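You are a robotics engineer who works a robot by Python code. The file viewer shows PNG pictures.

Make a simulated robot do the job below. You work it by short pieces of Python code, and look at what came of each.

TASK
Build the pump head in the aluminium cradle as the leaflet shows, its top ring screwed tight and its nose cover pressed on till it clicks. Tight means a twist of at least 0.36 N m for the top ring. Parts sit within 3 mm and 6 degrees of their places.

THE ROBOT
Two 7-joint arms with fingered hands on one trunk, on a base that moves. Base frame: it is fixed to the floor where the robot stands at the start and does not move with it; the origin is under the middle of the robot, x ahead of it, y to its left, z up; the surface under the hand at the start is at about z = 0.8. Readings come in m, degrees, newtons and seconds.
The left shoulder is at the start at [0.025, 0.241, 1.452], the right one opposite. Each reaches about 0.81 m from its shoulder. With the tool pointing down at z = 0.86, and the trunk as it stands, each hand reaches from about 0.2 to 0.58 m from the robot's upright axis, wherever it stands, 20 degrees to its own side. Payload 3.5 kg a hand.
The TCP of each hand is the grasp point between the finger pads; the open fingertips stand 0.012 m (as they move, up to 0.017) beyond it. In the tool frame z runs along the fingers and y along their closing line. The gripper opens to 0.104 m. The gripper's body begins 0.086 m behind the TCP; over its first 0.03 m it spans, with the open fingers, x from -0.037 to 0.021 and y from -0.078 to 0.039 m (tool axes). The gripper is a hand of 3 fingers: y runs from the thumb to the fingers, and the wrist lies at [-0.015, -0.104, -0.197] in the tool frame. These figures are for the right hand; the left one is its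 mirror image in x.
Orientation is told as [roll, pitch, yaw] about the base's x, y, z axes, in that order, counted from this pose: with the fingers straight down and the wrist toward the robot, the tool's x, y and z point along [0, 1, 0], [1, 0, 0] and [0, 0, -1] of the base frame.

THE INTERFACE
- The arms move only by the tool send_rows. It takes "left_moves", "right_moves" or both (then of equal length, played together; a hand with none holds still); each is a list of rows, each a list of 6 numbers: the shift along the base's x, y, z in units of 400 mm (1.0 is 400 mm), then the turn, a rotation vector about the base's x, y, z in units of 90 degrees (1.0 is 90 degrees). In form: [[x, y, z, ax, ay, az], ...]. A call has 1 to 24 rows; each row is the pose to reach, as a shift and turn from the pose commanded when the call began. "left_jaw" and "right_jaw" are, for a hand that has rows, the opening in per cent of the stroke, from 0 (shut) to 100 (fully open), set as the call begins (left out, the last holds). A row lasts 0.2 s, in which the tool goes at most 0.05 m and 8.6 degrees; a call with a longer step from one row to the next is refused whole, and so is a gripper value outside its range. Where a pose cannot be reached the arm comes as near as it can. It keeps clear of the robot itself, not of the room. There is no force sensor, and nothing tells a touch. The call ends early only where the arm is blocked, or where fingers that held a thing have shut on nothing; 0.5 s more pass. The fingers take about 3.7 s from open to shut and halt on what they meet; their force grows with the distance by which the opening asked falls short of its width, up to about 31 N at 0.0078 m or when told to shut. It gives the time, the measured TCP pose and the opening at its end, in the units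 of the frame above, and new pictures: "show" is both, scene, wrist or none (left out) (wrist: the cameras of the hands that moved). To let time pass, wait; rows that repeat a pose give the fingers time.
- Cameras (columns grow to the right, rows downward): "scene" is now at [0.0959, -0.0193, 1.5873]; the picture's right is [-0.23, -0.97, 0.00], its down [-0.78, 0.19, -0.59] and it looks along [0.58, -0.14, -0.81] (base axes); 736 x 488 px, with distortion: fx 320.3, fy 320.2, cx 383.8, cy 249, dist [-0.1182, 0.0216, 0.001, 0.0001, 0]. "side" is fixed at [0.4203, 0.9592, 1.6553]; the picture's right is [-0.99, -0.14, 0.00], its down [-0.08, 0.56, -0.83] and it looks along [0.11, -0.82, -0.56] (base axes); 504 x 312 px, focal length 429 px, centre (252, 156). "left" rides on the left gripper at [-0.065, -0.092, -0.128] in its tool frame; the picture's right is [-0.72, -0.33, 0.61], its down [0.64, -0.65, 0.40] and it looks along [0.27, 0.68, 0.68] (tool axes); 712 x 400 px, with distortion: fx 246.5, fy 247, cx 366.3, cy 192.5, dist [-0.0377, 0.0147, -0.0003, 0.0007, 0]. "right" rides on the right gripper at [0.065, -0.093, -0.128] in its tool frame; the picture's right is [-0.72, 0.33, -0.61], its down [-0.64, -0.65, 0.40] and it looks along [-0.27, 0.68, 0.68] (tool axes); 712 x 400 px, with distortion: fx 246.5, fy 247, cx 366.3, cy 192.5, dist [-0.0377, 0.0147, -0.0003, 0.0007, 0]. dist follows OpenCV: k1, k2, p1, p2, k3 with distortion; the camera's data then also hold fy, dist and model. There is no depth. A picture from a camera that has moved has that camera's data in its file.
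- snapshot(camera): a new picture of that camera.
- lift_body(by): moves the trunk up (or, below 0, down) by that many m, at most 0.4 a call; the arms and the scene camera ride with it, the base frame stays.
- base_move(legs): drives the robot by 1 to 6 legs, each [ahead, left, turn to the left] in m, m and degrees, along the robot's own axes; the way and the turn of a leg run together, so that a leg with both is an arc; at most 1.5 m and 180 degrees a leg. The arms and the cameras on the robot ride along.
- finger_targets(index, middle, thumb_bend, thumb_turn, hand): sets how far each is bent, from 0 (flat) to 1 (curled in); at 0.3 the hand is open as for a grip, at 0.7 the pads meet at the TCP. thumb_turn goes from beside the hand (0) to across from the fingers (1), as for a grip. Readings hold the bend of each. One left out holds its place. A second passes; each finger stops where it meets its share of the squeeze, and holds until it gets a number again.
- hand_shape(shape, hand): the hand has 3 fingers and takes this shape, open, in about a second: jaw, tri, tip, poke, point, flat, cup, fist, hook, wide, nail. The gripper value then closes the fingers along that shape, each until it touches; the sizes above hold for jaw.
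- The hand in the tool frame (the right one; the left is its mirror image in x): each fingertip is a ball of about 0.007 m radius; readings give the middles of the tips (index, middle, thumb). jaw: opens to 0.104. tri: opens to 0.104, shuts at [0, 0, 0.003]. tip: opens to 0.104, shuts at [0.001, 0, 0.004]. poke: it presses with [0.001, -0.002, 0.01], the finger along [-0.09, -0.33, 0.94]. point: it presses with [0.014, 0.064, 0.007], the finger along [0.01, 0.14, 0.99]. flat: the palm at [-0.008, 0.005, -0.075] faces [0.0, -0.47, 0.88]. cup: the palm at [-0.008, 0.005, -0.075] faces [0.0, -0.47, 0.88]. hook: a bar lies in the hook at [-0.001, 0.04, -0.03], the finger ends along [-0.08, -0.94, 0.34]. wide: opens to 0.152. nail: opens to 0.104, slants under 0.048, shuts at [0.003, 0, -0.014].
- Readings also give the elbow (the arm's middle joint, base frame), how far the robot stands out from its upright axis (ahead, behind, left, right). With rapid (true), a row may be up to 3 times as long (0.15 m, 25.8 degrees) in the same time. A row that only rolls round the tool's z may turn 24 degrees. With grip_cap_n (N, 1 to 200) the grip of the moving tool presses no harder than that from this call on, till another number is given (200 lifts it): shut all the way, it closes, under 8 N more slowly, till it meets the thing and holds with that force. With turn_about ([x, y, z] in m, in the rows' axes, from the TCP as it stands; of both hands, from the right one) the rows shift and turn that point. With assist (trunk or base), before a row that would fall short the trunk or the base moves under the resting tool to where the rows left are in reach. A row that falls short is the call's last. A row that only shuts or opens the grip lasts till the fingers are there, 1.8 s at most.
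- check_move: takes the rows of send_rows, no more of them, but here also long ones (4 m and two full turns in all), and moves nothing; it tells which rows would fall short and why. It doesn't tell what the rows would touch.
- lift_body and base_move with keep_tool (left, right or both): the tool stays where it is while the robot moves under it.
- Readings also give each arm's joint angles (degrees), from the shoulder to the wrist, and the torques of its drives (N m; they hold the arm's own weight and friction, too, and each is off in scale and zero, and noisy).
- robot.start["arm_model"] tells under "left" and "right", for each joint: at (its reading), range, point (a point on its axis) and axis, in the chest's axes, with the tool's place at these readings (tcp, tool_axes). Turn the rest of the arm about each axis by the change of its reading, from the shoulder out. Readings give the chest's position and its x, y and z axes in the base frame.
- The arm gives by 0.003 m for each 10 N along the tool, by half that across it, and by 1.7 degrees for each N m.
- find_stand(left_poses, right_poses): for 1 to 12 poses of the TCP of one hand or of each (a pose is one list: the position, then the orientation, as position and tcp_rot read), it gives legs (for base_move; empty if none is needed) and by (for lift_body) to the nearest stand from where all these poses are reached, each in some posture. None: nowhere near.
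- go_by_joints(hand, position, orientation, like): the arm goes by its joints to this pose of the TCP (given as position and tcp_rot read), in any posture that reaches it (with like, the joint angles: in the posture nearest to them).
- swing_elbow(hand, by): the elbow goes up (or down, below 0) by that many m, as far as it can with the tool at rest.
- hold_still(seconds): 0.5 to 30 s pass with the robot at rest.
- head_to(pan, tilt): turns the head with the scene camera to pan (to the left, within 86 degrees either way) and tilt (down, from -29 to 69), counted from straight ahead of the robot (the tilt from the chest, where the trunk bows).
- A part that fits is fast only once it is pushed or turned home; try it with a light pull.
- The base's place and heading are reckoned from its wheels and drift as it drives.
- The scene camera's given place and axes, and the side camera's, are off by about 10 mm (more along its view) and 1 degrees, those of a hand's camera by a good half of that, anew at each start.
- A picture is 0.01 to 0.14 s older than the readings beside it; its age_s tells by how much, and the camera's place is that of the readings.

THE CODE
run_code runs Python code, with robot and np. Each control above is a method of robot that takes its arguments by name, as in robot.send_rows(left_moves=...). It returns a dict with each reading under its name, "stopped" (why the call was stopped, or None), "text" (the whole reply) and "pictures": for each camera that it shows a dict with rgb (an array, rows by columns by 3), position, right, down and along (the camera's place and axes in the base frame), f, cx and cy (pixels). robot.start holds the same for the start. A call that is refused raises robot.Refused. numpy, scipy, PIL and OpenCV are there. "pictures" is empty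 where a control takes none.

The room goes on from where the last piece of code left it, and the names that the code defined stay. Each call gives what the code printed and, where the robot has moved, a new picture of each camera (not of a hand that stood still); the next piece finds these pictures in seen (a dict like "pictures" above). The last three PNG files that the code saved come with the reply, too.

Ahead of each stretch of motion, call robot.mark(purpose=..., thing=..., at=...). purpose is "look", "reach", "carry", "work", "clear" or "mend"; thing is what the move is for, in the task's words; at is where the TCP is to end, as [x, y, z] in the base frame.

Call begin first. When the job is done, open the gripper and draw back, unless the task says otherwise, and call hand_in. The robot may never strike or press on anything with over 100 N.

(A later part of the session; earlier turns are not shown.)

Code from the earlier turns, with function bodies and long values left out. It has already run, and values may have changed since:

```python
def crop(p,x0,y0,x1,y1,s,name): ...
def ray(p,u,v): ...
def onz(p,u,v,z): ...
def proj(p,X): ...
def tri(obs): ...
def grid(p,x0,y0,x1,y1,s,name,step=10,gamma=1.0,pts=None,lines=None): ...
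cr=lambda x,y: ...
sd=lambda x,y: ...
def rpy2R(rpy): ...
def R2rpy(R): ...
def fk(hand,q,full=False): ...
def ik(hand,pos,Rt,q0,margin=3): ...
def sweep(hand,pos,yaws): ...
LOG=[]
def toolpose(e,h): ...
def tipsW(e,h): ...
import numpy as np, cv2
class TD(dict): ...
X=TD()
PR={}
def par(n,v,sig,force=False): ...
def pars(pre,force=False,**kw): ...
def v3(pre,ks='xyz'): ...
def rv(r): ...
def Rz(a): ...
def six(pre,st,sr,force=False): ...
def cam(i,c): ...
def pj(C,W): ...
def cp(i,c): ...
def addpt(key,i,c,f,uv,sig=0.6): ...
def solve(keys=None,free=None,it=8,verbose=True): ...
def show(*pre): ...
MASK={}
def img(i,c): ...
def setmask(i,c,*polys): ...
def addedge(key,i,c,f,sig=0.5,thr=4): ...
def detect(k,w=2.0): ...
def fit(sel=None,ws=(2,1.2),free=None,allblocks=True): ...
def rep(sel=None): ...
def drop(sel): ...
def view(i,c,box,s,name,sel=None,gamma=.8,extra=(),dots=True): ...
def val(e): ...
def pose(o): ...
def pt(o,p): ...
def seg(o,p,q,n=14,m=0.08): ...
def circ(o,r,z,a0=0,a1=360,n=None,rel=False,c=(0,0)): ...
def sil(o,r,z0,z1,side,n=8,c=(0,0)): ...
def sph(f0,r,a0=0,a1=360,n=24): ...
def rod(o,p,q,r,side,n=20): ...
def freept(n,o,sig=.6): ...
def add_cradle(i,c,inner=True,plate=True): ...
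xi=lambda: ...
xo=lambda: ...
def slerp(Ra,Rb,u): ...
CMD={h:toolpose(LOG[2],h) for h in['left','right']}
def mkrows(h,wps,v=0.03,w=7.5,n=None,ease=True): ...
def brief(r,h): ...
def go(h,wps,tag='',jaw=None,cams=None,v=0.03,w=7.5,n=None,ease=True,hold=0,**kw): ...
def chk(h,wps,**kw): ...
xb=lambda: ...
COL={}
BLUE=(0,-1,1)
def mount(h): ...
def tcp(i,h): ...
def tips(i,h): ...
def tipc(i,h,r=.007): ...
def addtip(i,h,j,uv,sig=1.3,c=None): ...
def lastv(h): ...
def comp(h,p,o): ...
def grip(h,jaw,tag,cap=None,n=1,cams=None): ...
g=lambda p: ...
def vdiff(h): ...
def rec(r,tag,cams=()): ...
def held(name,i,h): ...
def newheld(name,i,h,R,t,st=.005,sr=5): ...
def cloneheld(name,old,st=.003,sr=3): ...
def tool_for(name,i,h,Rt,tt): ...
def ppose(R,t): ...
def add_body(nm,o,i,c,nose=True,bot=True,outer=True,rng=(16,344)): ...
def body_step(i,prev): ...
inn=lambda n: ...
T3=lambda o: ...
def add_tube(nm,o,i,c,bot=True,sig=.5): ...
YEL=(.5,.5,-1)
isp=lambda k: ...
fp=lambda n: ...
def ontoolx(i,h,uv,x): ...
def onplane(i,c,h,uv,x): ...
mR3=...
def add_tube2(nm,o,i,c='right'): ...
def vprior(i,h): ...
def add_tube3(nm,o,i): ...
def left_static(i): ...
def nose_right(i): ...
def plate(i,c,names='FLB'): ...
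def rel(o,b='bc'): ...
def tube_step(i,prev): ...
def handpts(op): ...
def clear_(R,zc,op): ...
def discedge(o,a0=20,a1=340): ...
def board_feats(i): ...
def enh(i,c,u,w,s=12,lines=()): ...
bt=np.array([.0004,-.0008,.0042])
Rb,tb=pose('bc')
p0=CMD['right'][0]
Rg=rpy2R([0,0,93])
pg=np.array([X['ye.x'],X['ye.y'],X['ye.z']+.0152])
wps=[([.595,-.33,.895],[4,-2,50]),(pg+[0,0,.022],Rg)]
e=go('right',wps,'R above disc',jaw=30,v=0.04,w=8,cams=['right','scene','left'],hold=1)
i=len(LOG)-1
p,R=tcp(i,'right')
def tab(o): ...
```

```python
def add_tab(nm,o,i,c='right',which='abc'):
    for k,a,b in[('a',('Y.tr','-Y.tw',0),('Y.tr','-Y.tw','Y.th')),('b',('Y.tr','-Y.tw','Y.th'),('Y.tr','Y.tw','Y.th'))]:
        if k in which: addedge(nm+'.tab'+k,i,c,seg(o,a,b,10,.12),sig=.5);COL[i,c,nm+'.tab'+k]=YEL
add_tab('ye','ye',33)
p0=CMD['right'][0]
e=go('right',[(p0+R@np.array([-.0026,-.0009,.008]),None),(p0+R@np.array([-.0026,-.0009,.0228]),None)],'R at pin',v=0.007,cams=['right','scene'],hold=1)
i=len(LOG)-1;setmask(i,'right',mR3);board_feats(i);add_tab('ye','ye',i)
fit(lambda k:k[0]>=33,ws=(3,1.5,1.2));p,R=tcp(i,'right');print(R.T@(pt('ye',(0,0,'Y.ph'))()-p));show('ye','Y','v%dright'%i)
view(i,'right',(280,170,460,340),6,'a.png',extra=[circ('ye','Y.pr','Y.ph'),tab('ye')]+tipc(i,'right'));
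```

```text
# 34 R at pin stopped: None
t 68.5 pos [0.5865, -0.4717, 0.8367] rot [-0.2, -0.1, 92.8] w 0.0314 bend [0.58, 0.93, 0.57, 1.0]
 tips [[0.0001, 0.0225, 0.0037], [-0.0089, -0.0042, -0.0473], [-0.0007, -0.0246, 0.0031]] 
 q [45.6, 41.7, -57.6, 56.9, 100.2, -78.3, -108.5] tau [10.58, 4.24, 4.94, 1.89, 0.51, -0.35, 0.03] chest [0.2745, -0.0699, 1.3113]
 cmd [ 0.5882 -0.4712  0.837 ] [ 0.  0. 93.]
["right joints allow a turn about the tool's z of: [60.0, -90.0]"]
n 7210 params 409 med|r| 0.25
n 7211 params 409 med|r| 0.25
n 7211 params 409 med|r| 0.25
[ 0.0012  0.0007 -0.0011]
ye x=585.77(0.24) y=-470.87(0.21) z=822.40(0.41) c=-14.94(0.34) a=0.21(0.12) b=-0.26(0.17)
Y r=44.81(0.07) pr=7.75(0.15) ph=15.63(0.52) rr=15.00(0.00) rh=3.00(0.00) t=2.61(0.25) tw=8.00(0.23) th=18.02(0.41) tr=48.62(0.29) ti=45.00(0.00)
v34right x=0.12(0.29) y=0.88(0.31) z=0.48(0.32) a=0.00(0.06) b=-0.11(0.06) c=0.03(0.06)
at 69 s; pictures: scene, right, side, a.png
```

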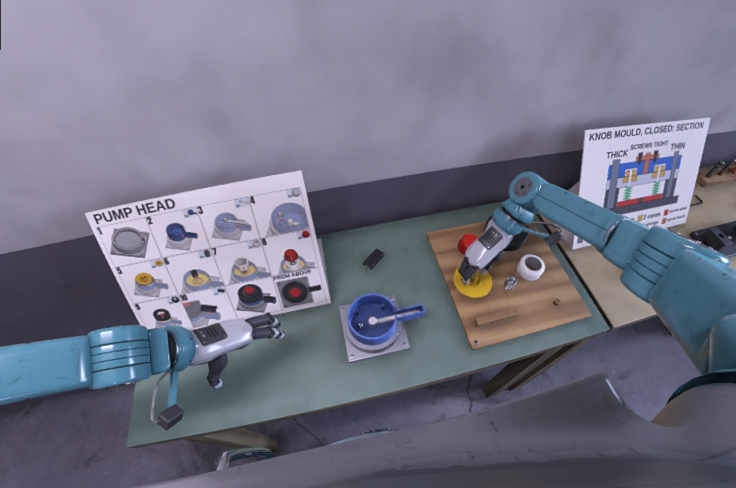

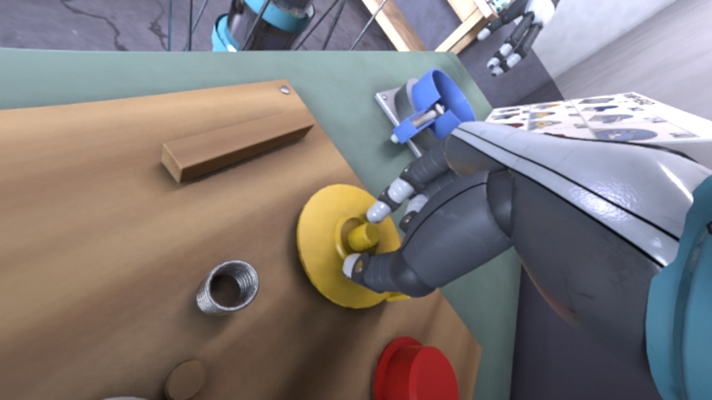

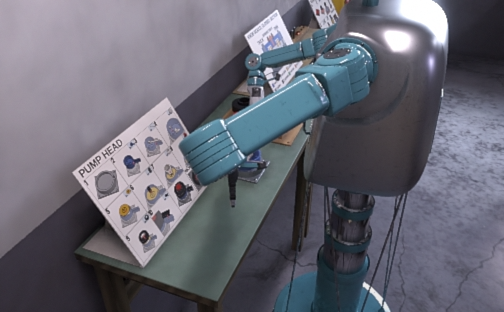

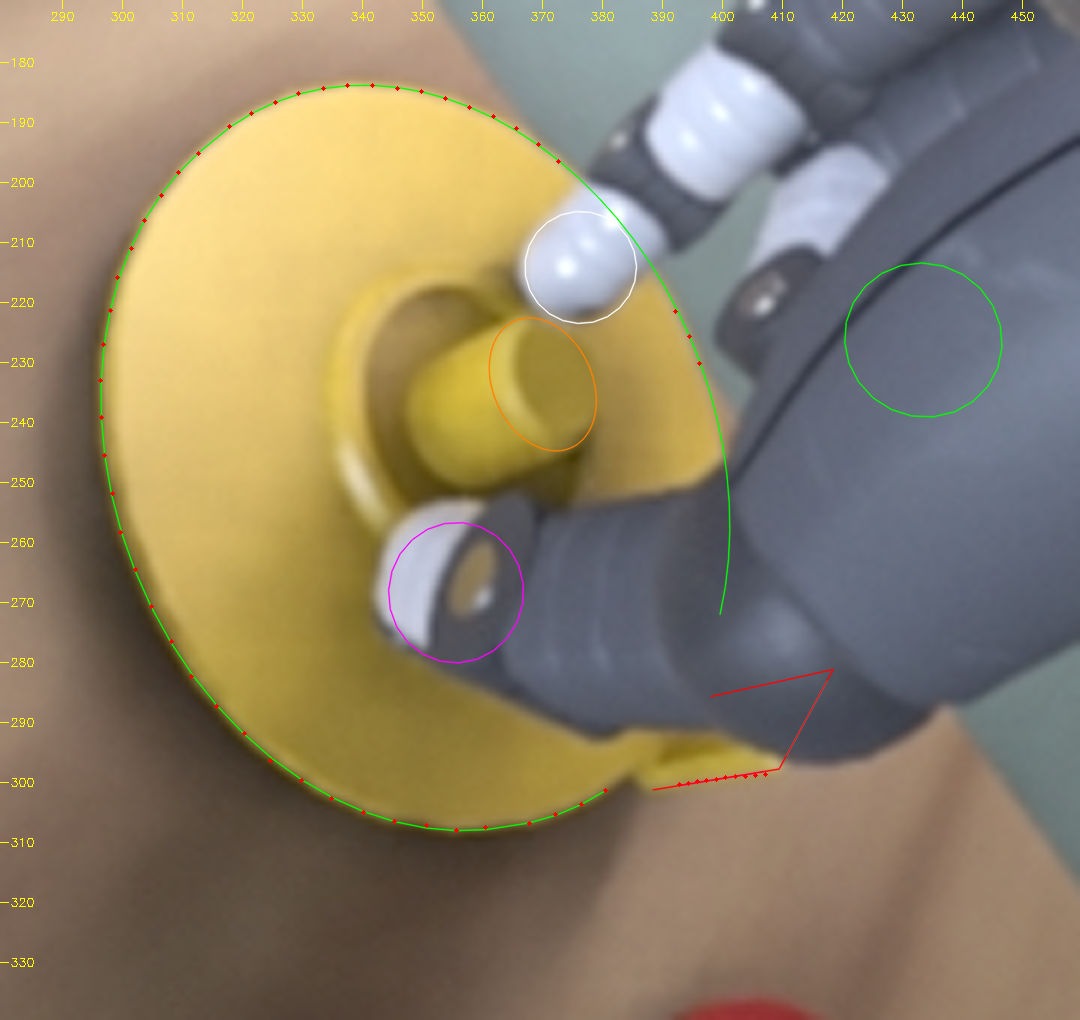

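```python
p0=CMD['right'][0]
e=go('right',[(p0+R@np.array([.0008,.0012,0]),None)],'R grip disc',jaw=0,n=1,hold=4,grip_cap_n=10,cams=['right'])
newheld('hy35',35,'right',*pose('ye'))
assert 0.005<e['right_grip_width']<0.016
robot.mark(purpose='carry',thing='yellow disc into the body',at=[0.600,-0.2195,0.859])
p0=CMD['right'][0]
e=go('right',[(p0+[0,0,.02],None)],'R lift disc',cams=['right','scene'],v=0.008)
mR5=[(712,165),(600,135),(470,115),(440,135),(400,172),(370,206),(358,220),(345,255),(348,266),(380,280),(400,281),(415,287),(432,283),(508,250),(540,315),(650,400),(712,400)]
def disc_step(i,prev,st=.002,sr=3):
    nm='hy%d'%i;cloneheld(nm,prev,st,sr);o=held(nm,i,'right');setmask(i,'right',mR5)
    addedge(nm+'.r',i,'right',discedge(o,16,344),sig=.5);COL[i,'right',nm+'.r']=YEL;add_tab(nm,o,i)
    return o
o36=disc_step(36,'hy35');addedge('hy36.r',36,'scene',discedge(o36,100,290),sig=.7);COL[36,'scene','hy36.r']=YEL
fit(lambda k:k[0]==36,ws=(3,1.5,1.2));print(ppose(*o36()));show('hy36')
view(36,'right',(280,170,460,340),6,'a.png',extra=[circ(o36,'Y.pr','Y.ph'),tab(o36)]);view(36,'scene',(440,240,520,310),12,'b.png');
```

```text
# 35 R grip disc stopped: None
t 70.0 pos [0.5848, -0.4695, 0.8374] rot [-0.1, -0.1, 92.8] w 0.0143 bend [0.67, 0.96, 0.63, 1.0]
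 tips [[0.0007, 0.0099, 0.0041], [-0.0086, -0.0024, -0.0522], [0.0005, -0.0154, 0.0024]] 
 q [45.3, 42.0, -57.6, 57.8, 100.1, -78.1, -108.0] tau [10.91, 4.43, 4.48, 1.86, 0.5, -0.29, 0.0] chest [0.2745, -0.0699, 1.3113]
 cmd [ 0.5873 -0.4701  0.837 ] [ 0.  0. 93.]
["right joints allow a turn about the tool's z of: [60.0, -90.0]"]
# 36 R lift disc stopped: None
t 71.2 pos [0.5852, -0.4695, 0.8589] rot [-0.2, -0.1, 92.8] w 0.0133 bend [0.67, 1.0, 0.63, 1.0]
 tips [[0.0014, 0.0105, 0.0038], [-0.0087, -0.0036, -0.0571], [0.0, -0.0161, 0.0031]] 
 q [46.9, 44.9, -59.0, 62.8, 101.8, -78.3, -104.7] tau [10.7, 5.29, 5.08, 1.5, 0.59, -0.36, -0.03] chest [0.2743, -0.0704, 1.3124]
 cmd [ 0.5873 -0.4701  0.857 ] [ 0.  0. 93.]
["right joints allow a turn about the tool's z of: [60.0, -90.0]"]
n 7309 params 427 med|r| 0.25
n 7314 params 427 med|r| 0.24
n 7315 params 427 med|r| 0.24
(array([ 586.6, -472.7,  842.8]), array([-13.26,  -0.06,   0.08]))
hy36 x=-0.53(0.11) y=1.78(0.13) z=-1.10(0.37) a=0.99(0.43) b=-0.97(0.48) c=-0.99(0.37)
at 71 s; pictures: scene, right, side, a.png, b.png
```

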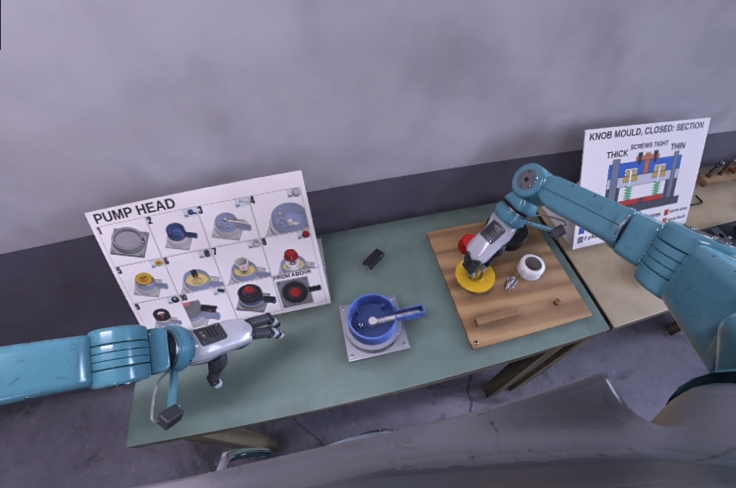

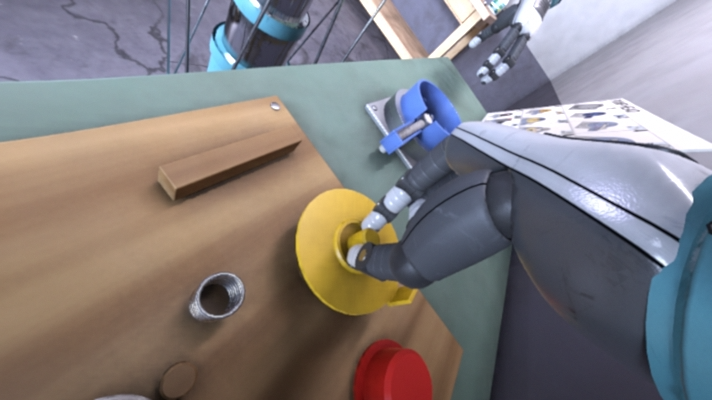

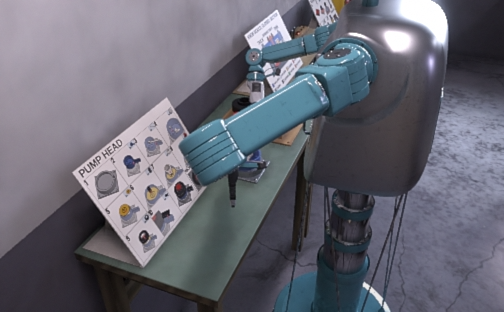

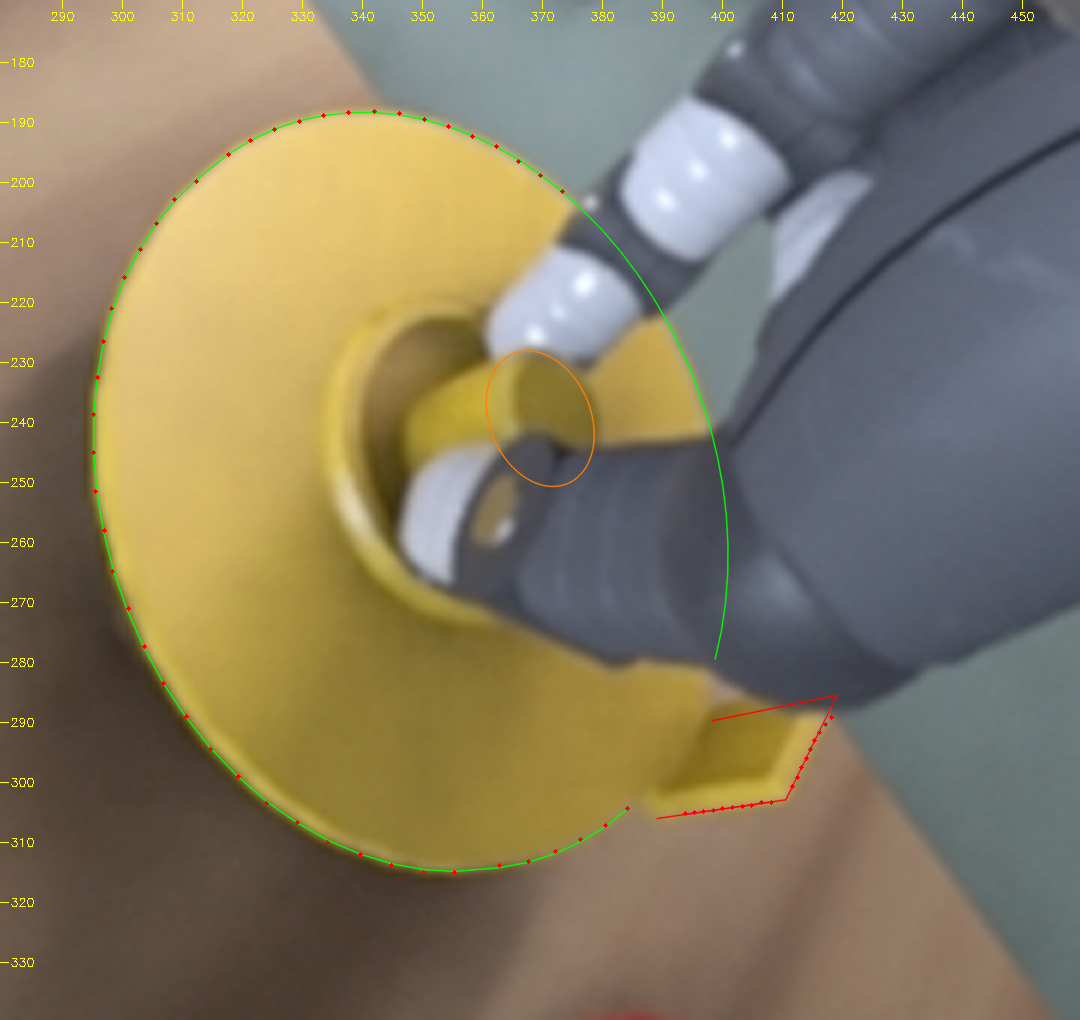

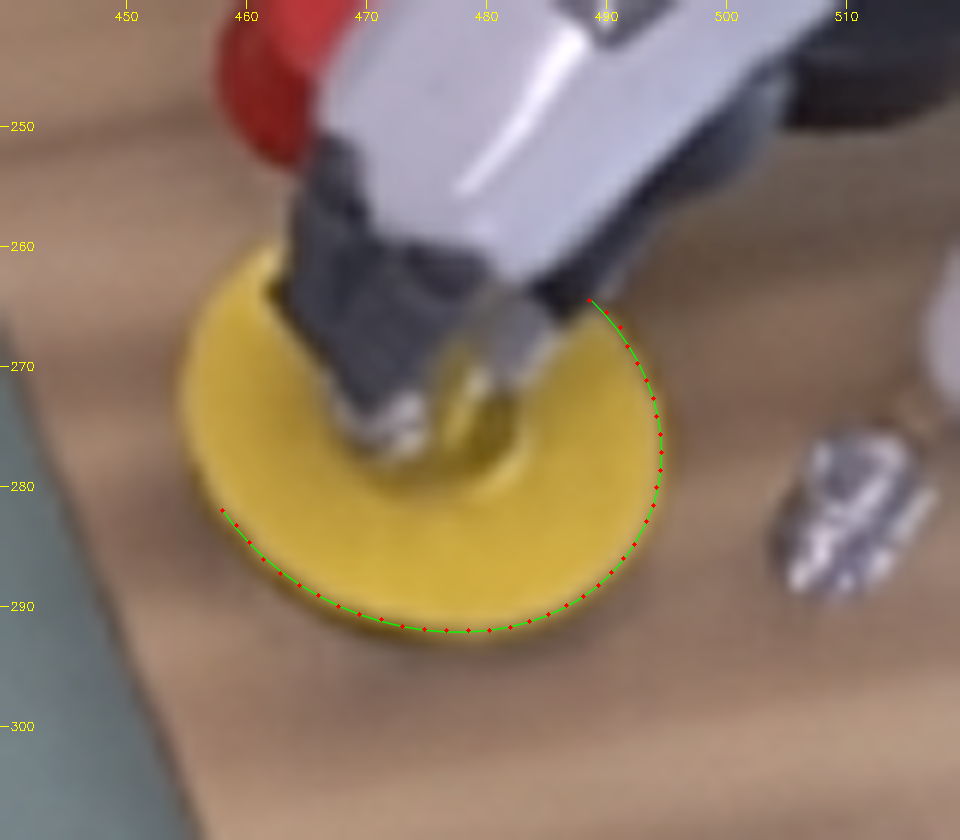

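```python
Rb,tb=pose('bc')
tg=tool_for('hy36',36,'right',Rb,tb+[0,0,.054]);tg=(tg[0]+[.0017,.0005,0],tg[1]);print(tg[0],R2rpy(tg[1]));p0,R0c=CMD['right']
e=go('right',[(p0+[0,.02,.03],slerp(R0c,tg[1],.1)),([.597,-.30,.91],slerp(R0c,tg[1],.75)),(tg[0]+[0,-.006,.012],tg[1]),tg],'R disc over body',cams=['right','scene','left'],v=0.03,w=7.5,hold=1)
def body_feats(i,rng=(16,344)):
    addedge('bc.top',i,'right',circ('bc','B.ro','B.h',-75,75,rel=True),sig=.8);addedge('cr.outN',i,'right',circ('cr','cr.ro','cr.h',-60,60,rel=True),sig=1)
    for s_ in(-1,1): addedge('bc.s%d'%s_,i,'right',sil('bc','B.ro',.015,'B.h',s_,10),sig=.5);COL[i,'right','bc.s%d'%s_]=BLUE
    nose_right(i)
i=37;o37=disc_step(i,'hy36',.001,1.5);body_feats(i);left_static(i);addedge('bc.in',i,'right',circ('bc','B.ri','B.h',-60,60,rel=True))
addedge('hy37.r',i,'left',discedge(o37,90,270),sig=.5);COL[i,'left','hy37.r']=YEL
fit(lambda k:k[0]==i,ws=(3,1.5,1.2));print(rel(o37));show('hy37','v37right','v37left')
view(i,'right',(260,170,470,380),5,'a.png',extra=[tab(o37)]);view(i,'left',(310,10,450,130),8,'b.png');grid(LOG[i]['pictures']['scene'],440,240,520,310,8,'c.png');
```

```text
[ 0.605  -0.2187  0.8896] [-0.0565 -0.0741  1.6504]
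# 37 R disc over body stopped: None
t 74.5 pos [0.6026, -0.2176, 0.8891] rot [-0.4, 0.2, 1.5] w 0.0123 bend [0.66, 1.0, 0.63, 1.0]
 tips [[0.0014, 0.0105, 0.0038], [-0.0086, -0.003, -0.057], [0.0015, -0.0161, 0.0035]] 
 q [23.3, 25.3, -59.6, 116.2, 2.9, -78.1, 48.7] tau [7.82, -0.65, 3.63, 4.38, -0.24, 0.44, -0.06] chest [0.2743, -0.0704, 1.3122]
 cmd [ 0.605  -0.2187  0.8896] [-0.1 -0.1  1.7]
["right joints allow a turn about the tool's z of: [70.0, -230.0]"]
n 7630 params 445 med|r| 0.24
n 7627 params 445 med|r| 0.24
n 7627 params 445 med|r| 0.24
(array([-0.8, -0.9, 52. ]), array([-0.23, -0.44, -3.28]))
hy37 x=-0.24(0.11) y=0.43(0.12) z=0.52(0.29) a=-2.00(0.40) b=-2.40(0.35) c=-0.21(0.36)
v37right x=-0.94(0.22) y=0.92(0.23) z=-0.54(0.26) a=-0.08(0.05) b=0.03(0.05) c=0.05(0.05)
v37left x=-0.19(0.34) y=-0.31(0.41) z=0.39(0.36) a=0.00(0.05) b=-0.03(0.06) c=-0.03(0.05)
at 74 s; pictures: scene, right, side, a.png, b.png, c.png
```

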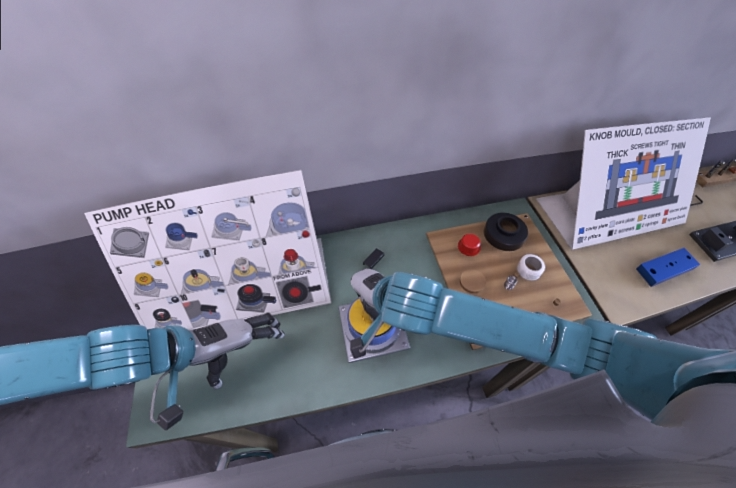

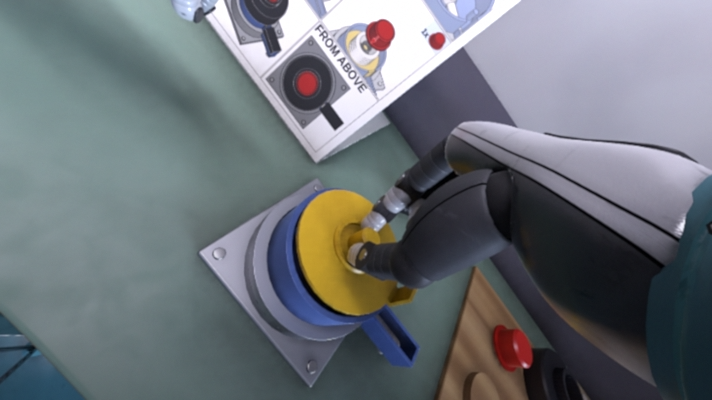

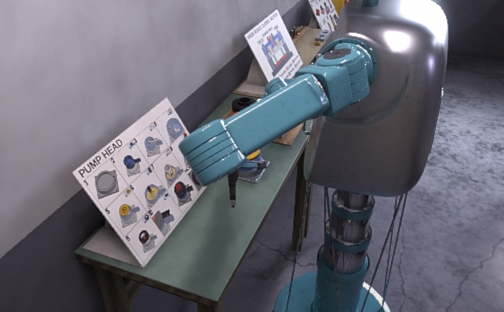

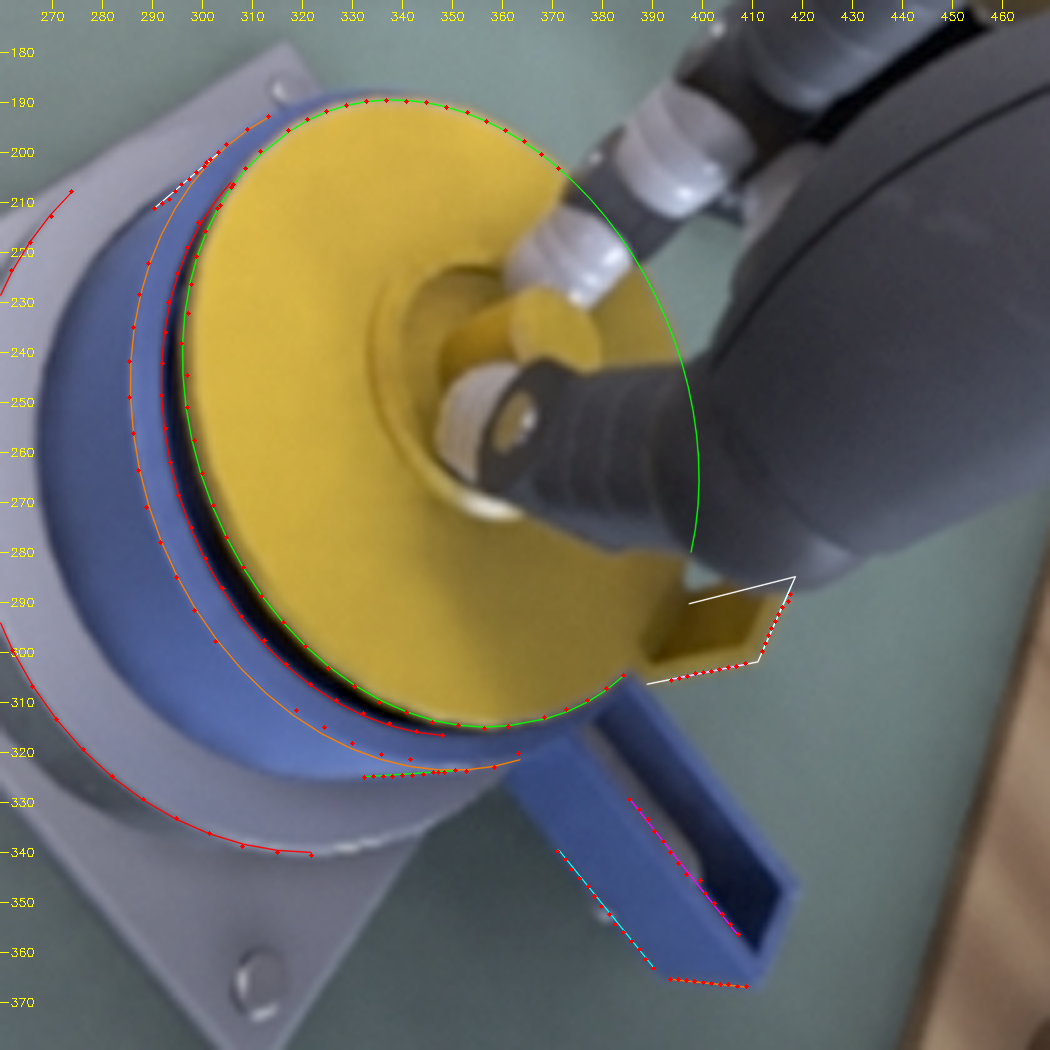

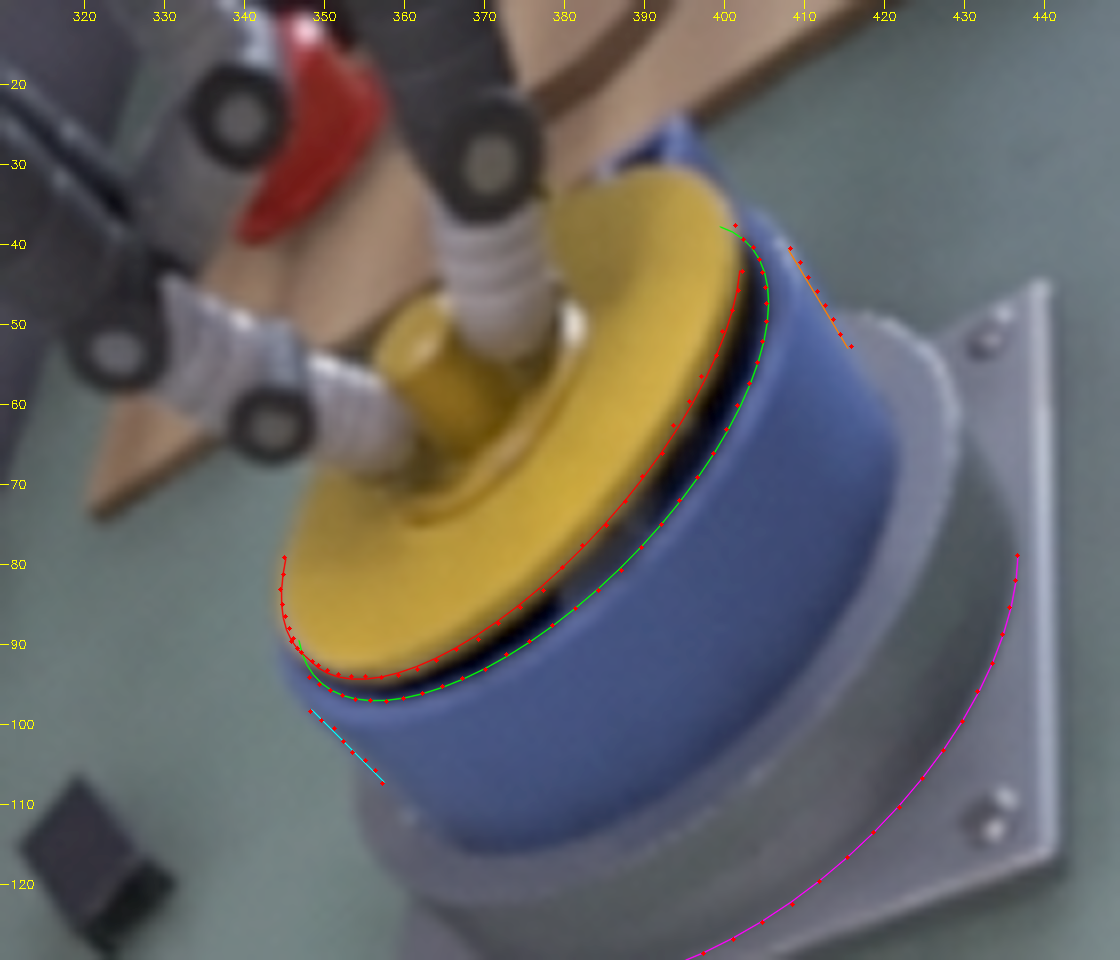

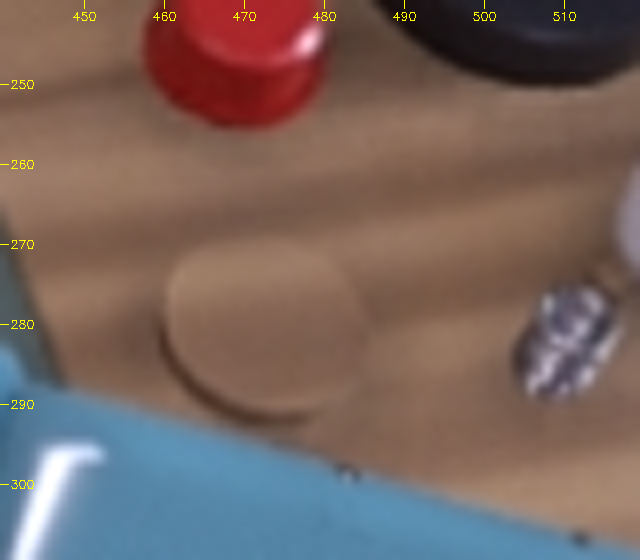

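```python
for k in 'abc': PR['hy37.'+k]=(0,np.radians(6))
for k in 'xyz': PR['hy37.'+k]=(0,.003)
addedge('hy37.r',37,'left',discedge(o37,70,330),sig=.5)
addedge('bc.inL',37,'left',circ('bc','B.ri','B.h',-65,70,rel=True))
addedge('bc.in',37,'right',circ('bc','B.ri','B.h',-45,50,rel=True))
addedge('hy37.pin',37,'right',circ(o37,'Y.pr','Y.ph',100,200,10,rel=True),sig=1);COL[37,'right','hy37.pin']=YEL;drop(lambda k:k[2]=='hy37.pin')
fit(lambda k:k[0]==37,ws=(1.5,1.2));print(rel(o37));show('hy37','v37right','Y','B','bc');rep(lambda k:k[0]==37)
view(37,'right',(270,175,430,335),7,'a.png',extra=[tab(o37),circ(o37,'Y.pr','Y.ph')]);view(37,'left',(330,20,420,110),12,'b.png',extra=[circ(o37,'Y.pr','Y.ph')]);
```

```text
n 7627 params 445 med|r| 0.24
n 7626 params 445 med|r| 0.24
(array([-0.9, -1. , 52.2]), array([-0.38, -0.59, -3.35]))
hy37 x=-0.23(0.10) y=0.36(0.11) z=0.41(0.28) a=-2.22(0.40) b=-2.34(0.34) c=-0.23(0.37)
v37right x=-0.95(0.22) y=0.93(0.23) z=-0.48(0.26) a=-0.07(0.05) b=0.03(0.05) c=0.05(0.05)
Y r=44.79(0.07) pr=7.77(0.15) ph=15.55(0.51) rr=15.00(0.00) rh=3.00(0.00) t=2.78(0.23) tw=7.97(0.23) th=18.19(0.39) tr=48.60(0.27) ti=45.00(0.00)
B ro=49.65(0.05) ri=45.60(0.05) h=43.55(0.13) L=110.61(0.11) nw=9.21(0.02) nh=23.61(0.11) sw=9.08(0.17) ni=6.61(0.02) hf=2.14(0.84) hs=8.05(0.72) bx=-25.50(0.54) bro=10.20(0.20) bri=7.30(0.25) cro=12.50(0.00) cri=10.07(0.11) hc=7.14(0.31) hx=91.69(0.22) Li=106.00(0.00) pr=39.61(0.33) ph=20.87(0.46) cx=-0.01(0.20)
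bc x=600.38(0.18) y=-219.67(0.17) z=820.58(0.36) c=-104.41(0.07)
(37, 'right', 'hy37.r') 47 mean -0.00 rms 0.29
(37, 'right', 'hy37.taba') 10 mean 0.01 rms 0.10
(37, 'right', 'hy37.tabb') 9 mean -0.03 rms 0.30
(37, 'right', 'bc.top') 25 mean 0.08 rms 0.63
(37, 'right', 'cr.outN') 24 mean -0.09 rms 0.26
(37, 'right', 'bc.s-1') 10 mean -0.19 rms 0.30
(37, 'right', 'bc.s1') 10 mean -0.19 rms 0.22
(37, 'right', 'bc.nc') 14 mean 0.15 rms 0.38
(37, 'right', 'bc.nbot') 14 mean -0.29 rms 0.34
(37, 'right', 'bc.nv') 10 mean 0.06 rms 0.08
(37, 'left', 'bc.inL') 27 mean 0.05 rms 0.15
(37, 'left', 'cr.foot') 24 mean -0.03 rms 0.13
(37, 'left', 'bc.s-1') 8 mean 0.06 rms 0.23
(37, 'left', 'bc.s1') 8 mean -0.43 rms 0.44
(37, 'right', 'bc.in') 19 mean 0.14 rms 0.24
(37, 'left', 'hy37.r') 52 mean 0.01 rms 0.24
at 74 s; pictures: a.png, b.png
```

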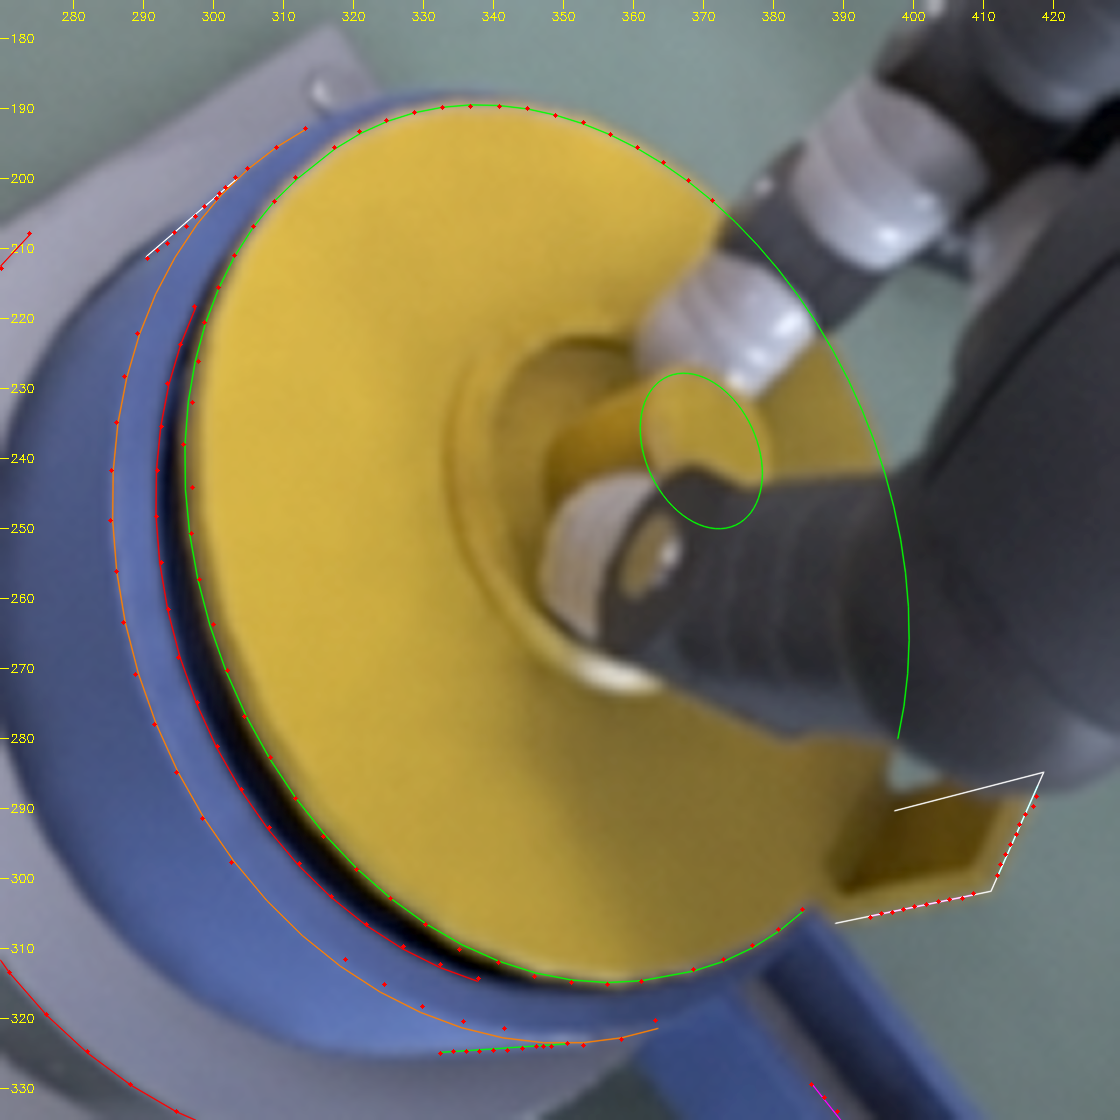

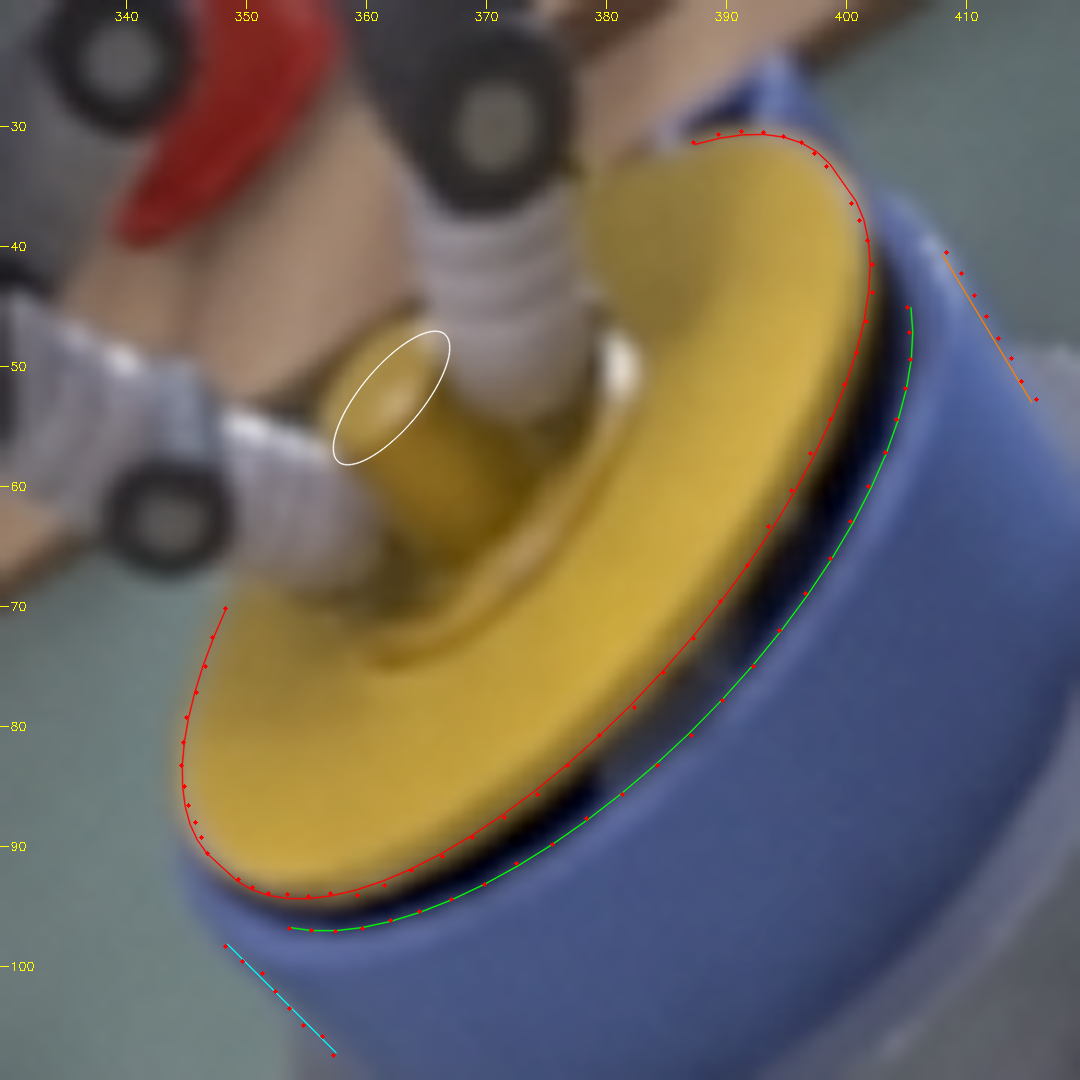

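```python
Rb,tb=pose('bc')
e=go('right',[comp('right',*tool_for('hy37',37,'right',Rb,tb+[0,0,.0485]))],'R disc at rim',cams=['right','left'],v=0.003,w=1.5,hold=1)
def disc_fit(i,prev,left=True):
    o=disc_step(i,prev,.002,4);body_feats(i);left_static(i);addedge('bc.inL',i,'left',circ('bc','B.ri','B.h',-65,70,rel=True),sig=1)
    if left: addedge('hy%d.r'%i,i,'left',discedge(o,70,330),sig=.5);COL[i,'left','hy%d.r'%i]=YEL
    fit(lambda k:k[0]==i,ws=(2.5,1.5,1.2));print(rel(o));show('hy%d'%i,'v%dright'%i,'v%dleft'%i)
    view(i,'right',(270,175,440,375),6,'a.png',extra=[tab(o)]);view(i,'left',(330,20,420,110),10,'b.png');return o
o38=disc_fit(38,'hy37')
```

```text
# 38 R disc at rim stopped: None
t 75.7 pos [0.6032, -0.219, 0.8847] rot [-0.8, -3.5, 1.8] w 0.0123 bend [0.66, 1.0, 0.63, 1.0]
 tips [[0.0014, 0.0105, 0.0038], [-0.0086, -0.003, -0.057], [0.0015, -0.0161, 0.0035]] 
 q [21.3, 26.6, -60.4, 116.7, -1.9, -74.4, 49.9] tau [7.61, 0.57, 4.03, 5.03, -0.33, 0.28, -0.02] chest [0.2743, -0.0704, 1.3122]
 cmd [ 0.6048 -0.2197  0.886 ] [-0.4 -3.5  2. ]
["right joints allow a turn about the tool's z of: [70.0, -240.0]"]
n 7918 params 463 med|r| 0.25
n 7916 params 463 med|r| 0.24
n 7916 params 463 med|r| 0.24
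(array([ 0.4,  0.6, 48.4]), array([-0.2 , -0.65,  0.54]))
hy38 x=-0.05(0.10) y=-0.08(0.11) z=-0.16(0.29) a=-0.18(0.41) b=0.55(0.36) c=-0.38(0.36)
v38right x=-1.01(0.22) y=0.70(0.22) z=-0.47(0.26) a=-0.01(0.05) b=-0.00(0.05) c=-0.11(0.05)
v38left x=-0.05(0.34) y=-0.29(0.40) z=0.59(0.37) a=-0.01(0.05) b=-0.05(0.06) c=-0.02(0.05)
at 76 s; pictures: scene, right, side, a.png, b.png
```

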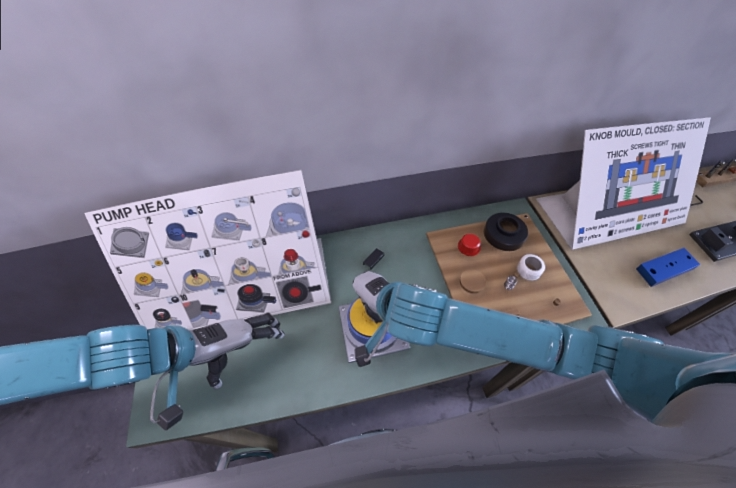

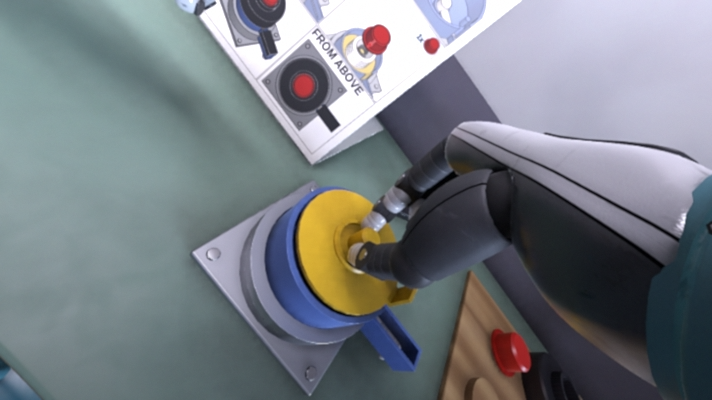

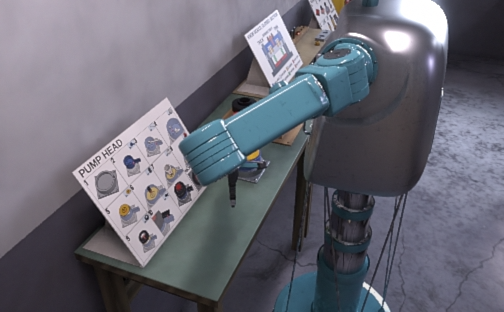

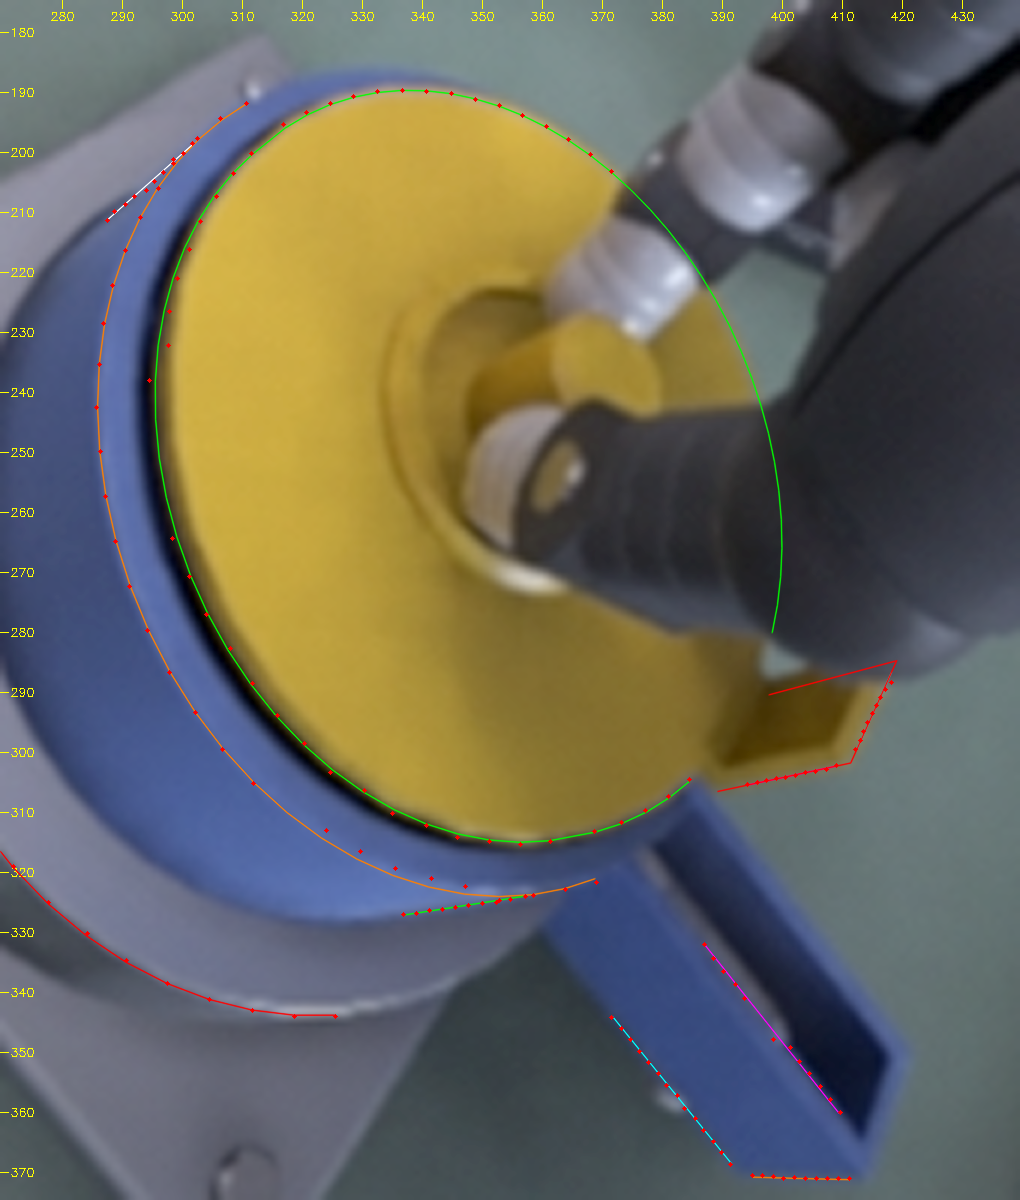

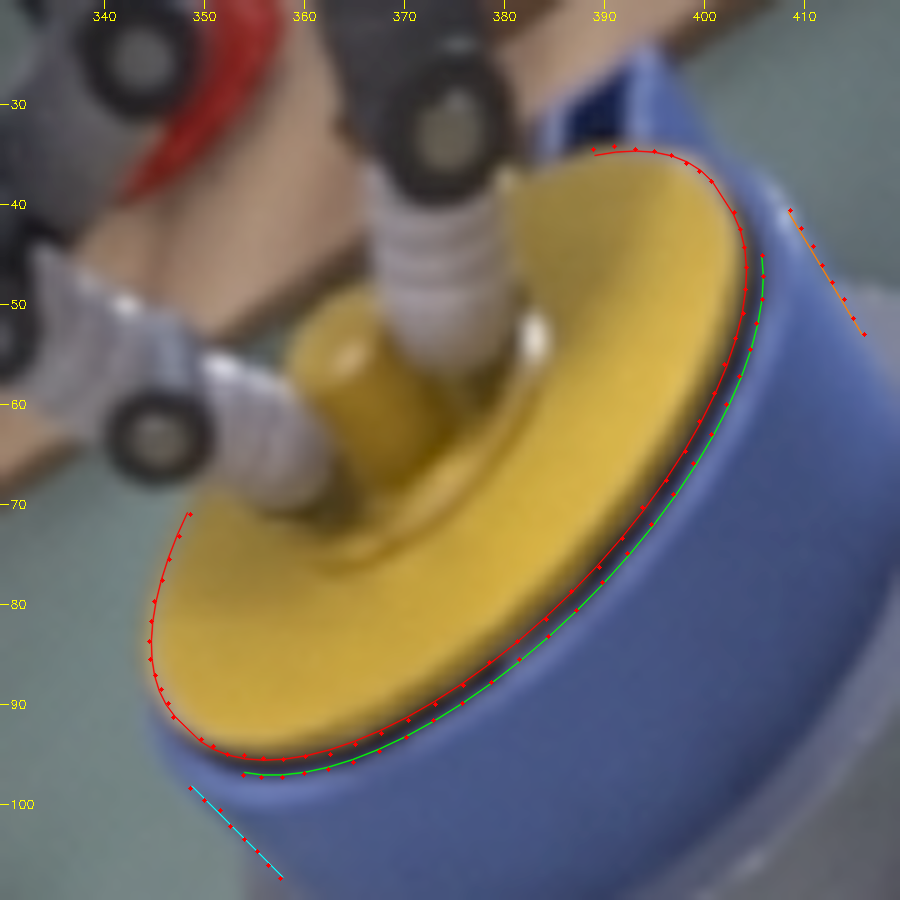

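```python
p0=CMD['right'][0];Rb,tb=pose('bc')
e=go('right',[(p0+Rb@np.array([-.0004,-.0007,-.001]),None),(p0+Rb@np.array([-.0004,-.0008,-.008]),None)],'R disc entering',cams=['right','left'],v=0.002,hold=0)
o39=disc_step(39,'hy38',.001,2);body_feats(39);left_static(39)
addedge('bc.in',39,'right',circ('bc','B.ri','B.h',-60,60,rel=True))
addedge('hy39.r',39,'right',discedge(o39,16,150),sig=.5)
fit(lambda k:k[0]==39,ws=(2.5,1.5,1.2));print(rel(o39));show('hy39')
view(39,'right',(270,170,440,375),6,'a.png',extra=[tab(o39),circ(o39,'Y.pr','Y.ph')]);view(39,'left',(330,20,420,110),10,'b.png',extra=[circ(o39,'Y.r',0)]);
```

```text
# 39 R disc entering stopped: None
t 77.1 pos [0.6009, -0.2189, 0.8778] rot [-0.8, -3.5, 1.8] w 0.0123 bend [0.66, 1.0, 0.63, 1.0]
 tips [[0.0014, 0.0105, 0.0038], [-0.0086, -0.003, -0.057], [0.0015, -0.0161, 0.0035]] 
 q [20.8, 26.5, -60.6, 115.6, -2.5, -73.1, 50.2] tau [6.58, -0.6, 3.59, 4.32, -0.51, 0.34, 0.0] chest [0.2744, -0.0704, 1.3122]
 cmd [ 0.6042 -0.2191  0.878 ] [-0.4 -3.5  2. ]
["right joints allow a turn about the tool's z of: [70.0, -240.0]"]
n 8159 params 481 med|r| 0.25
n 8158 params 481 med|r| 0.25
n 8157 params 481 med|r| 0.25
(array([ 0.1,  0.2, 42.2]), array([-1.01, -0.41,  0.49]))
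hy39 x=0.22(0.44) y=-0.57(0.40) z=-0.22(0.86) a=-0.51(1.29) b=0.16(1.25) c=0.65(0.78)
at 77 s; pictures: scene, right, side, a.png, b.png
```

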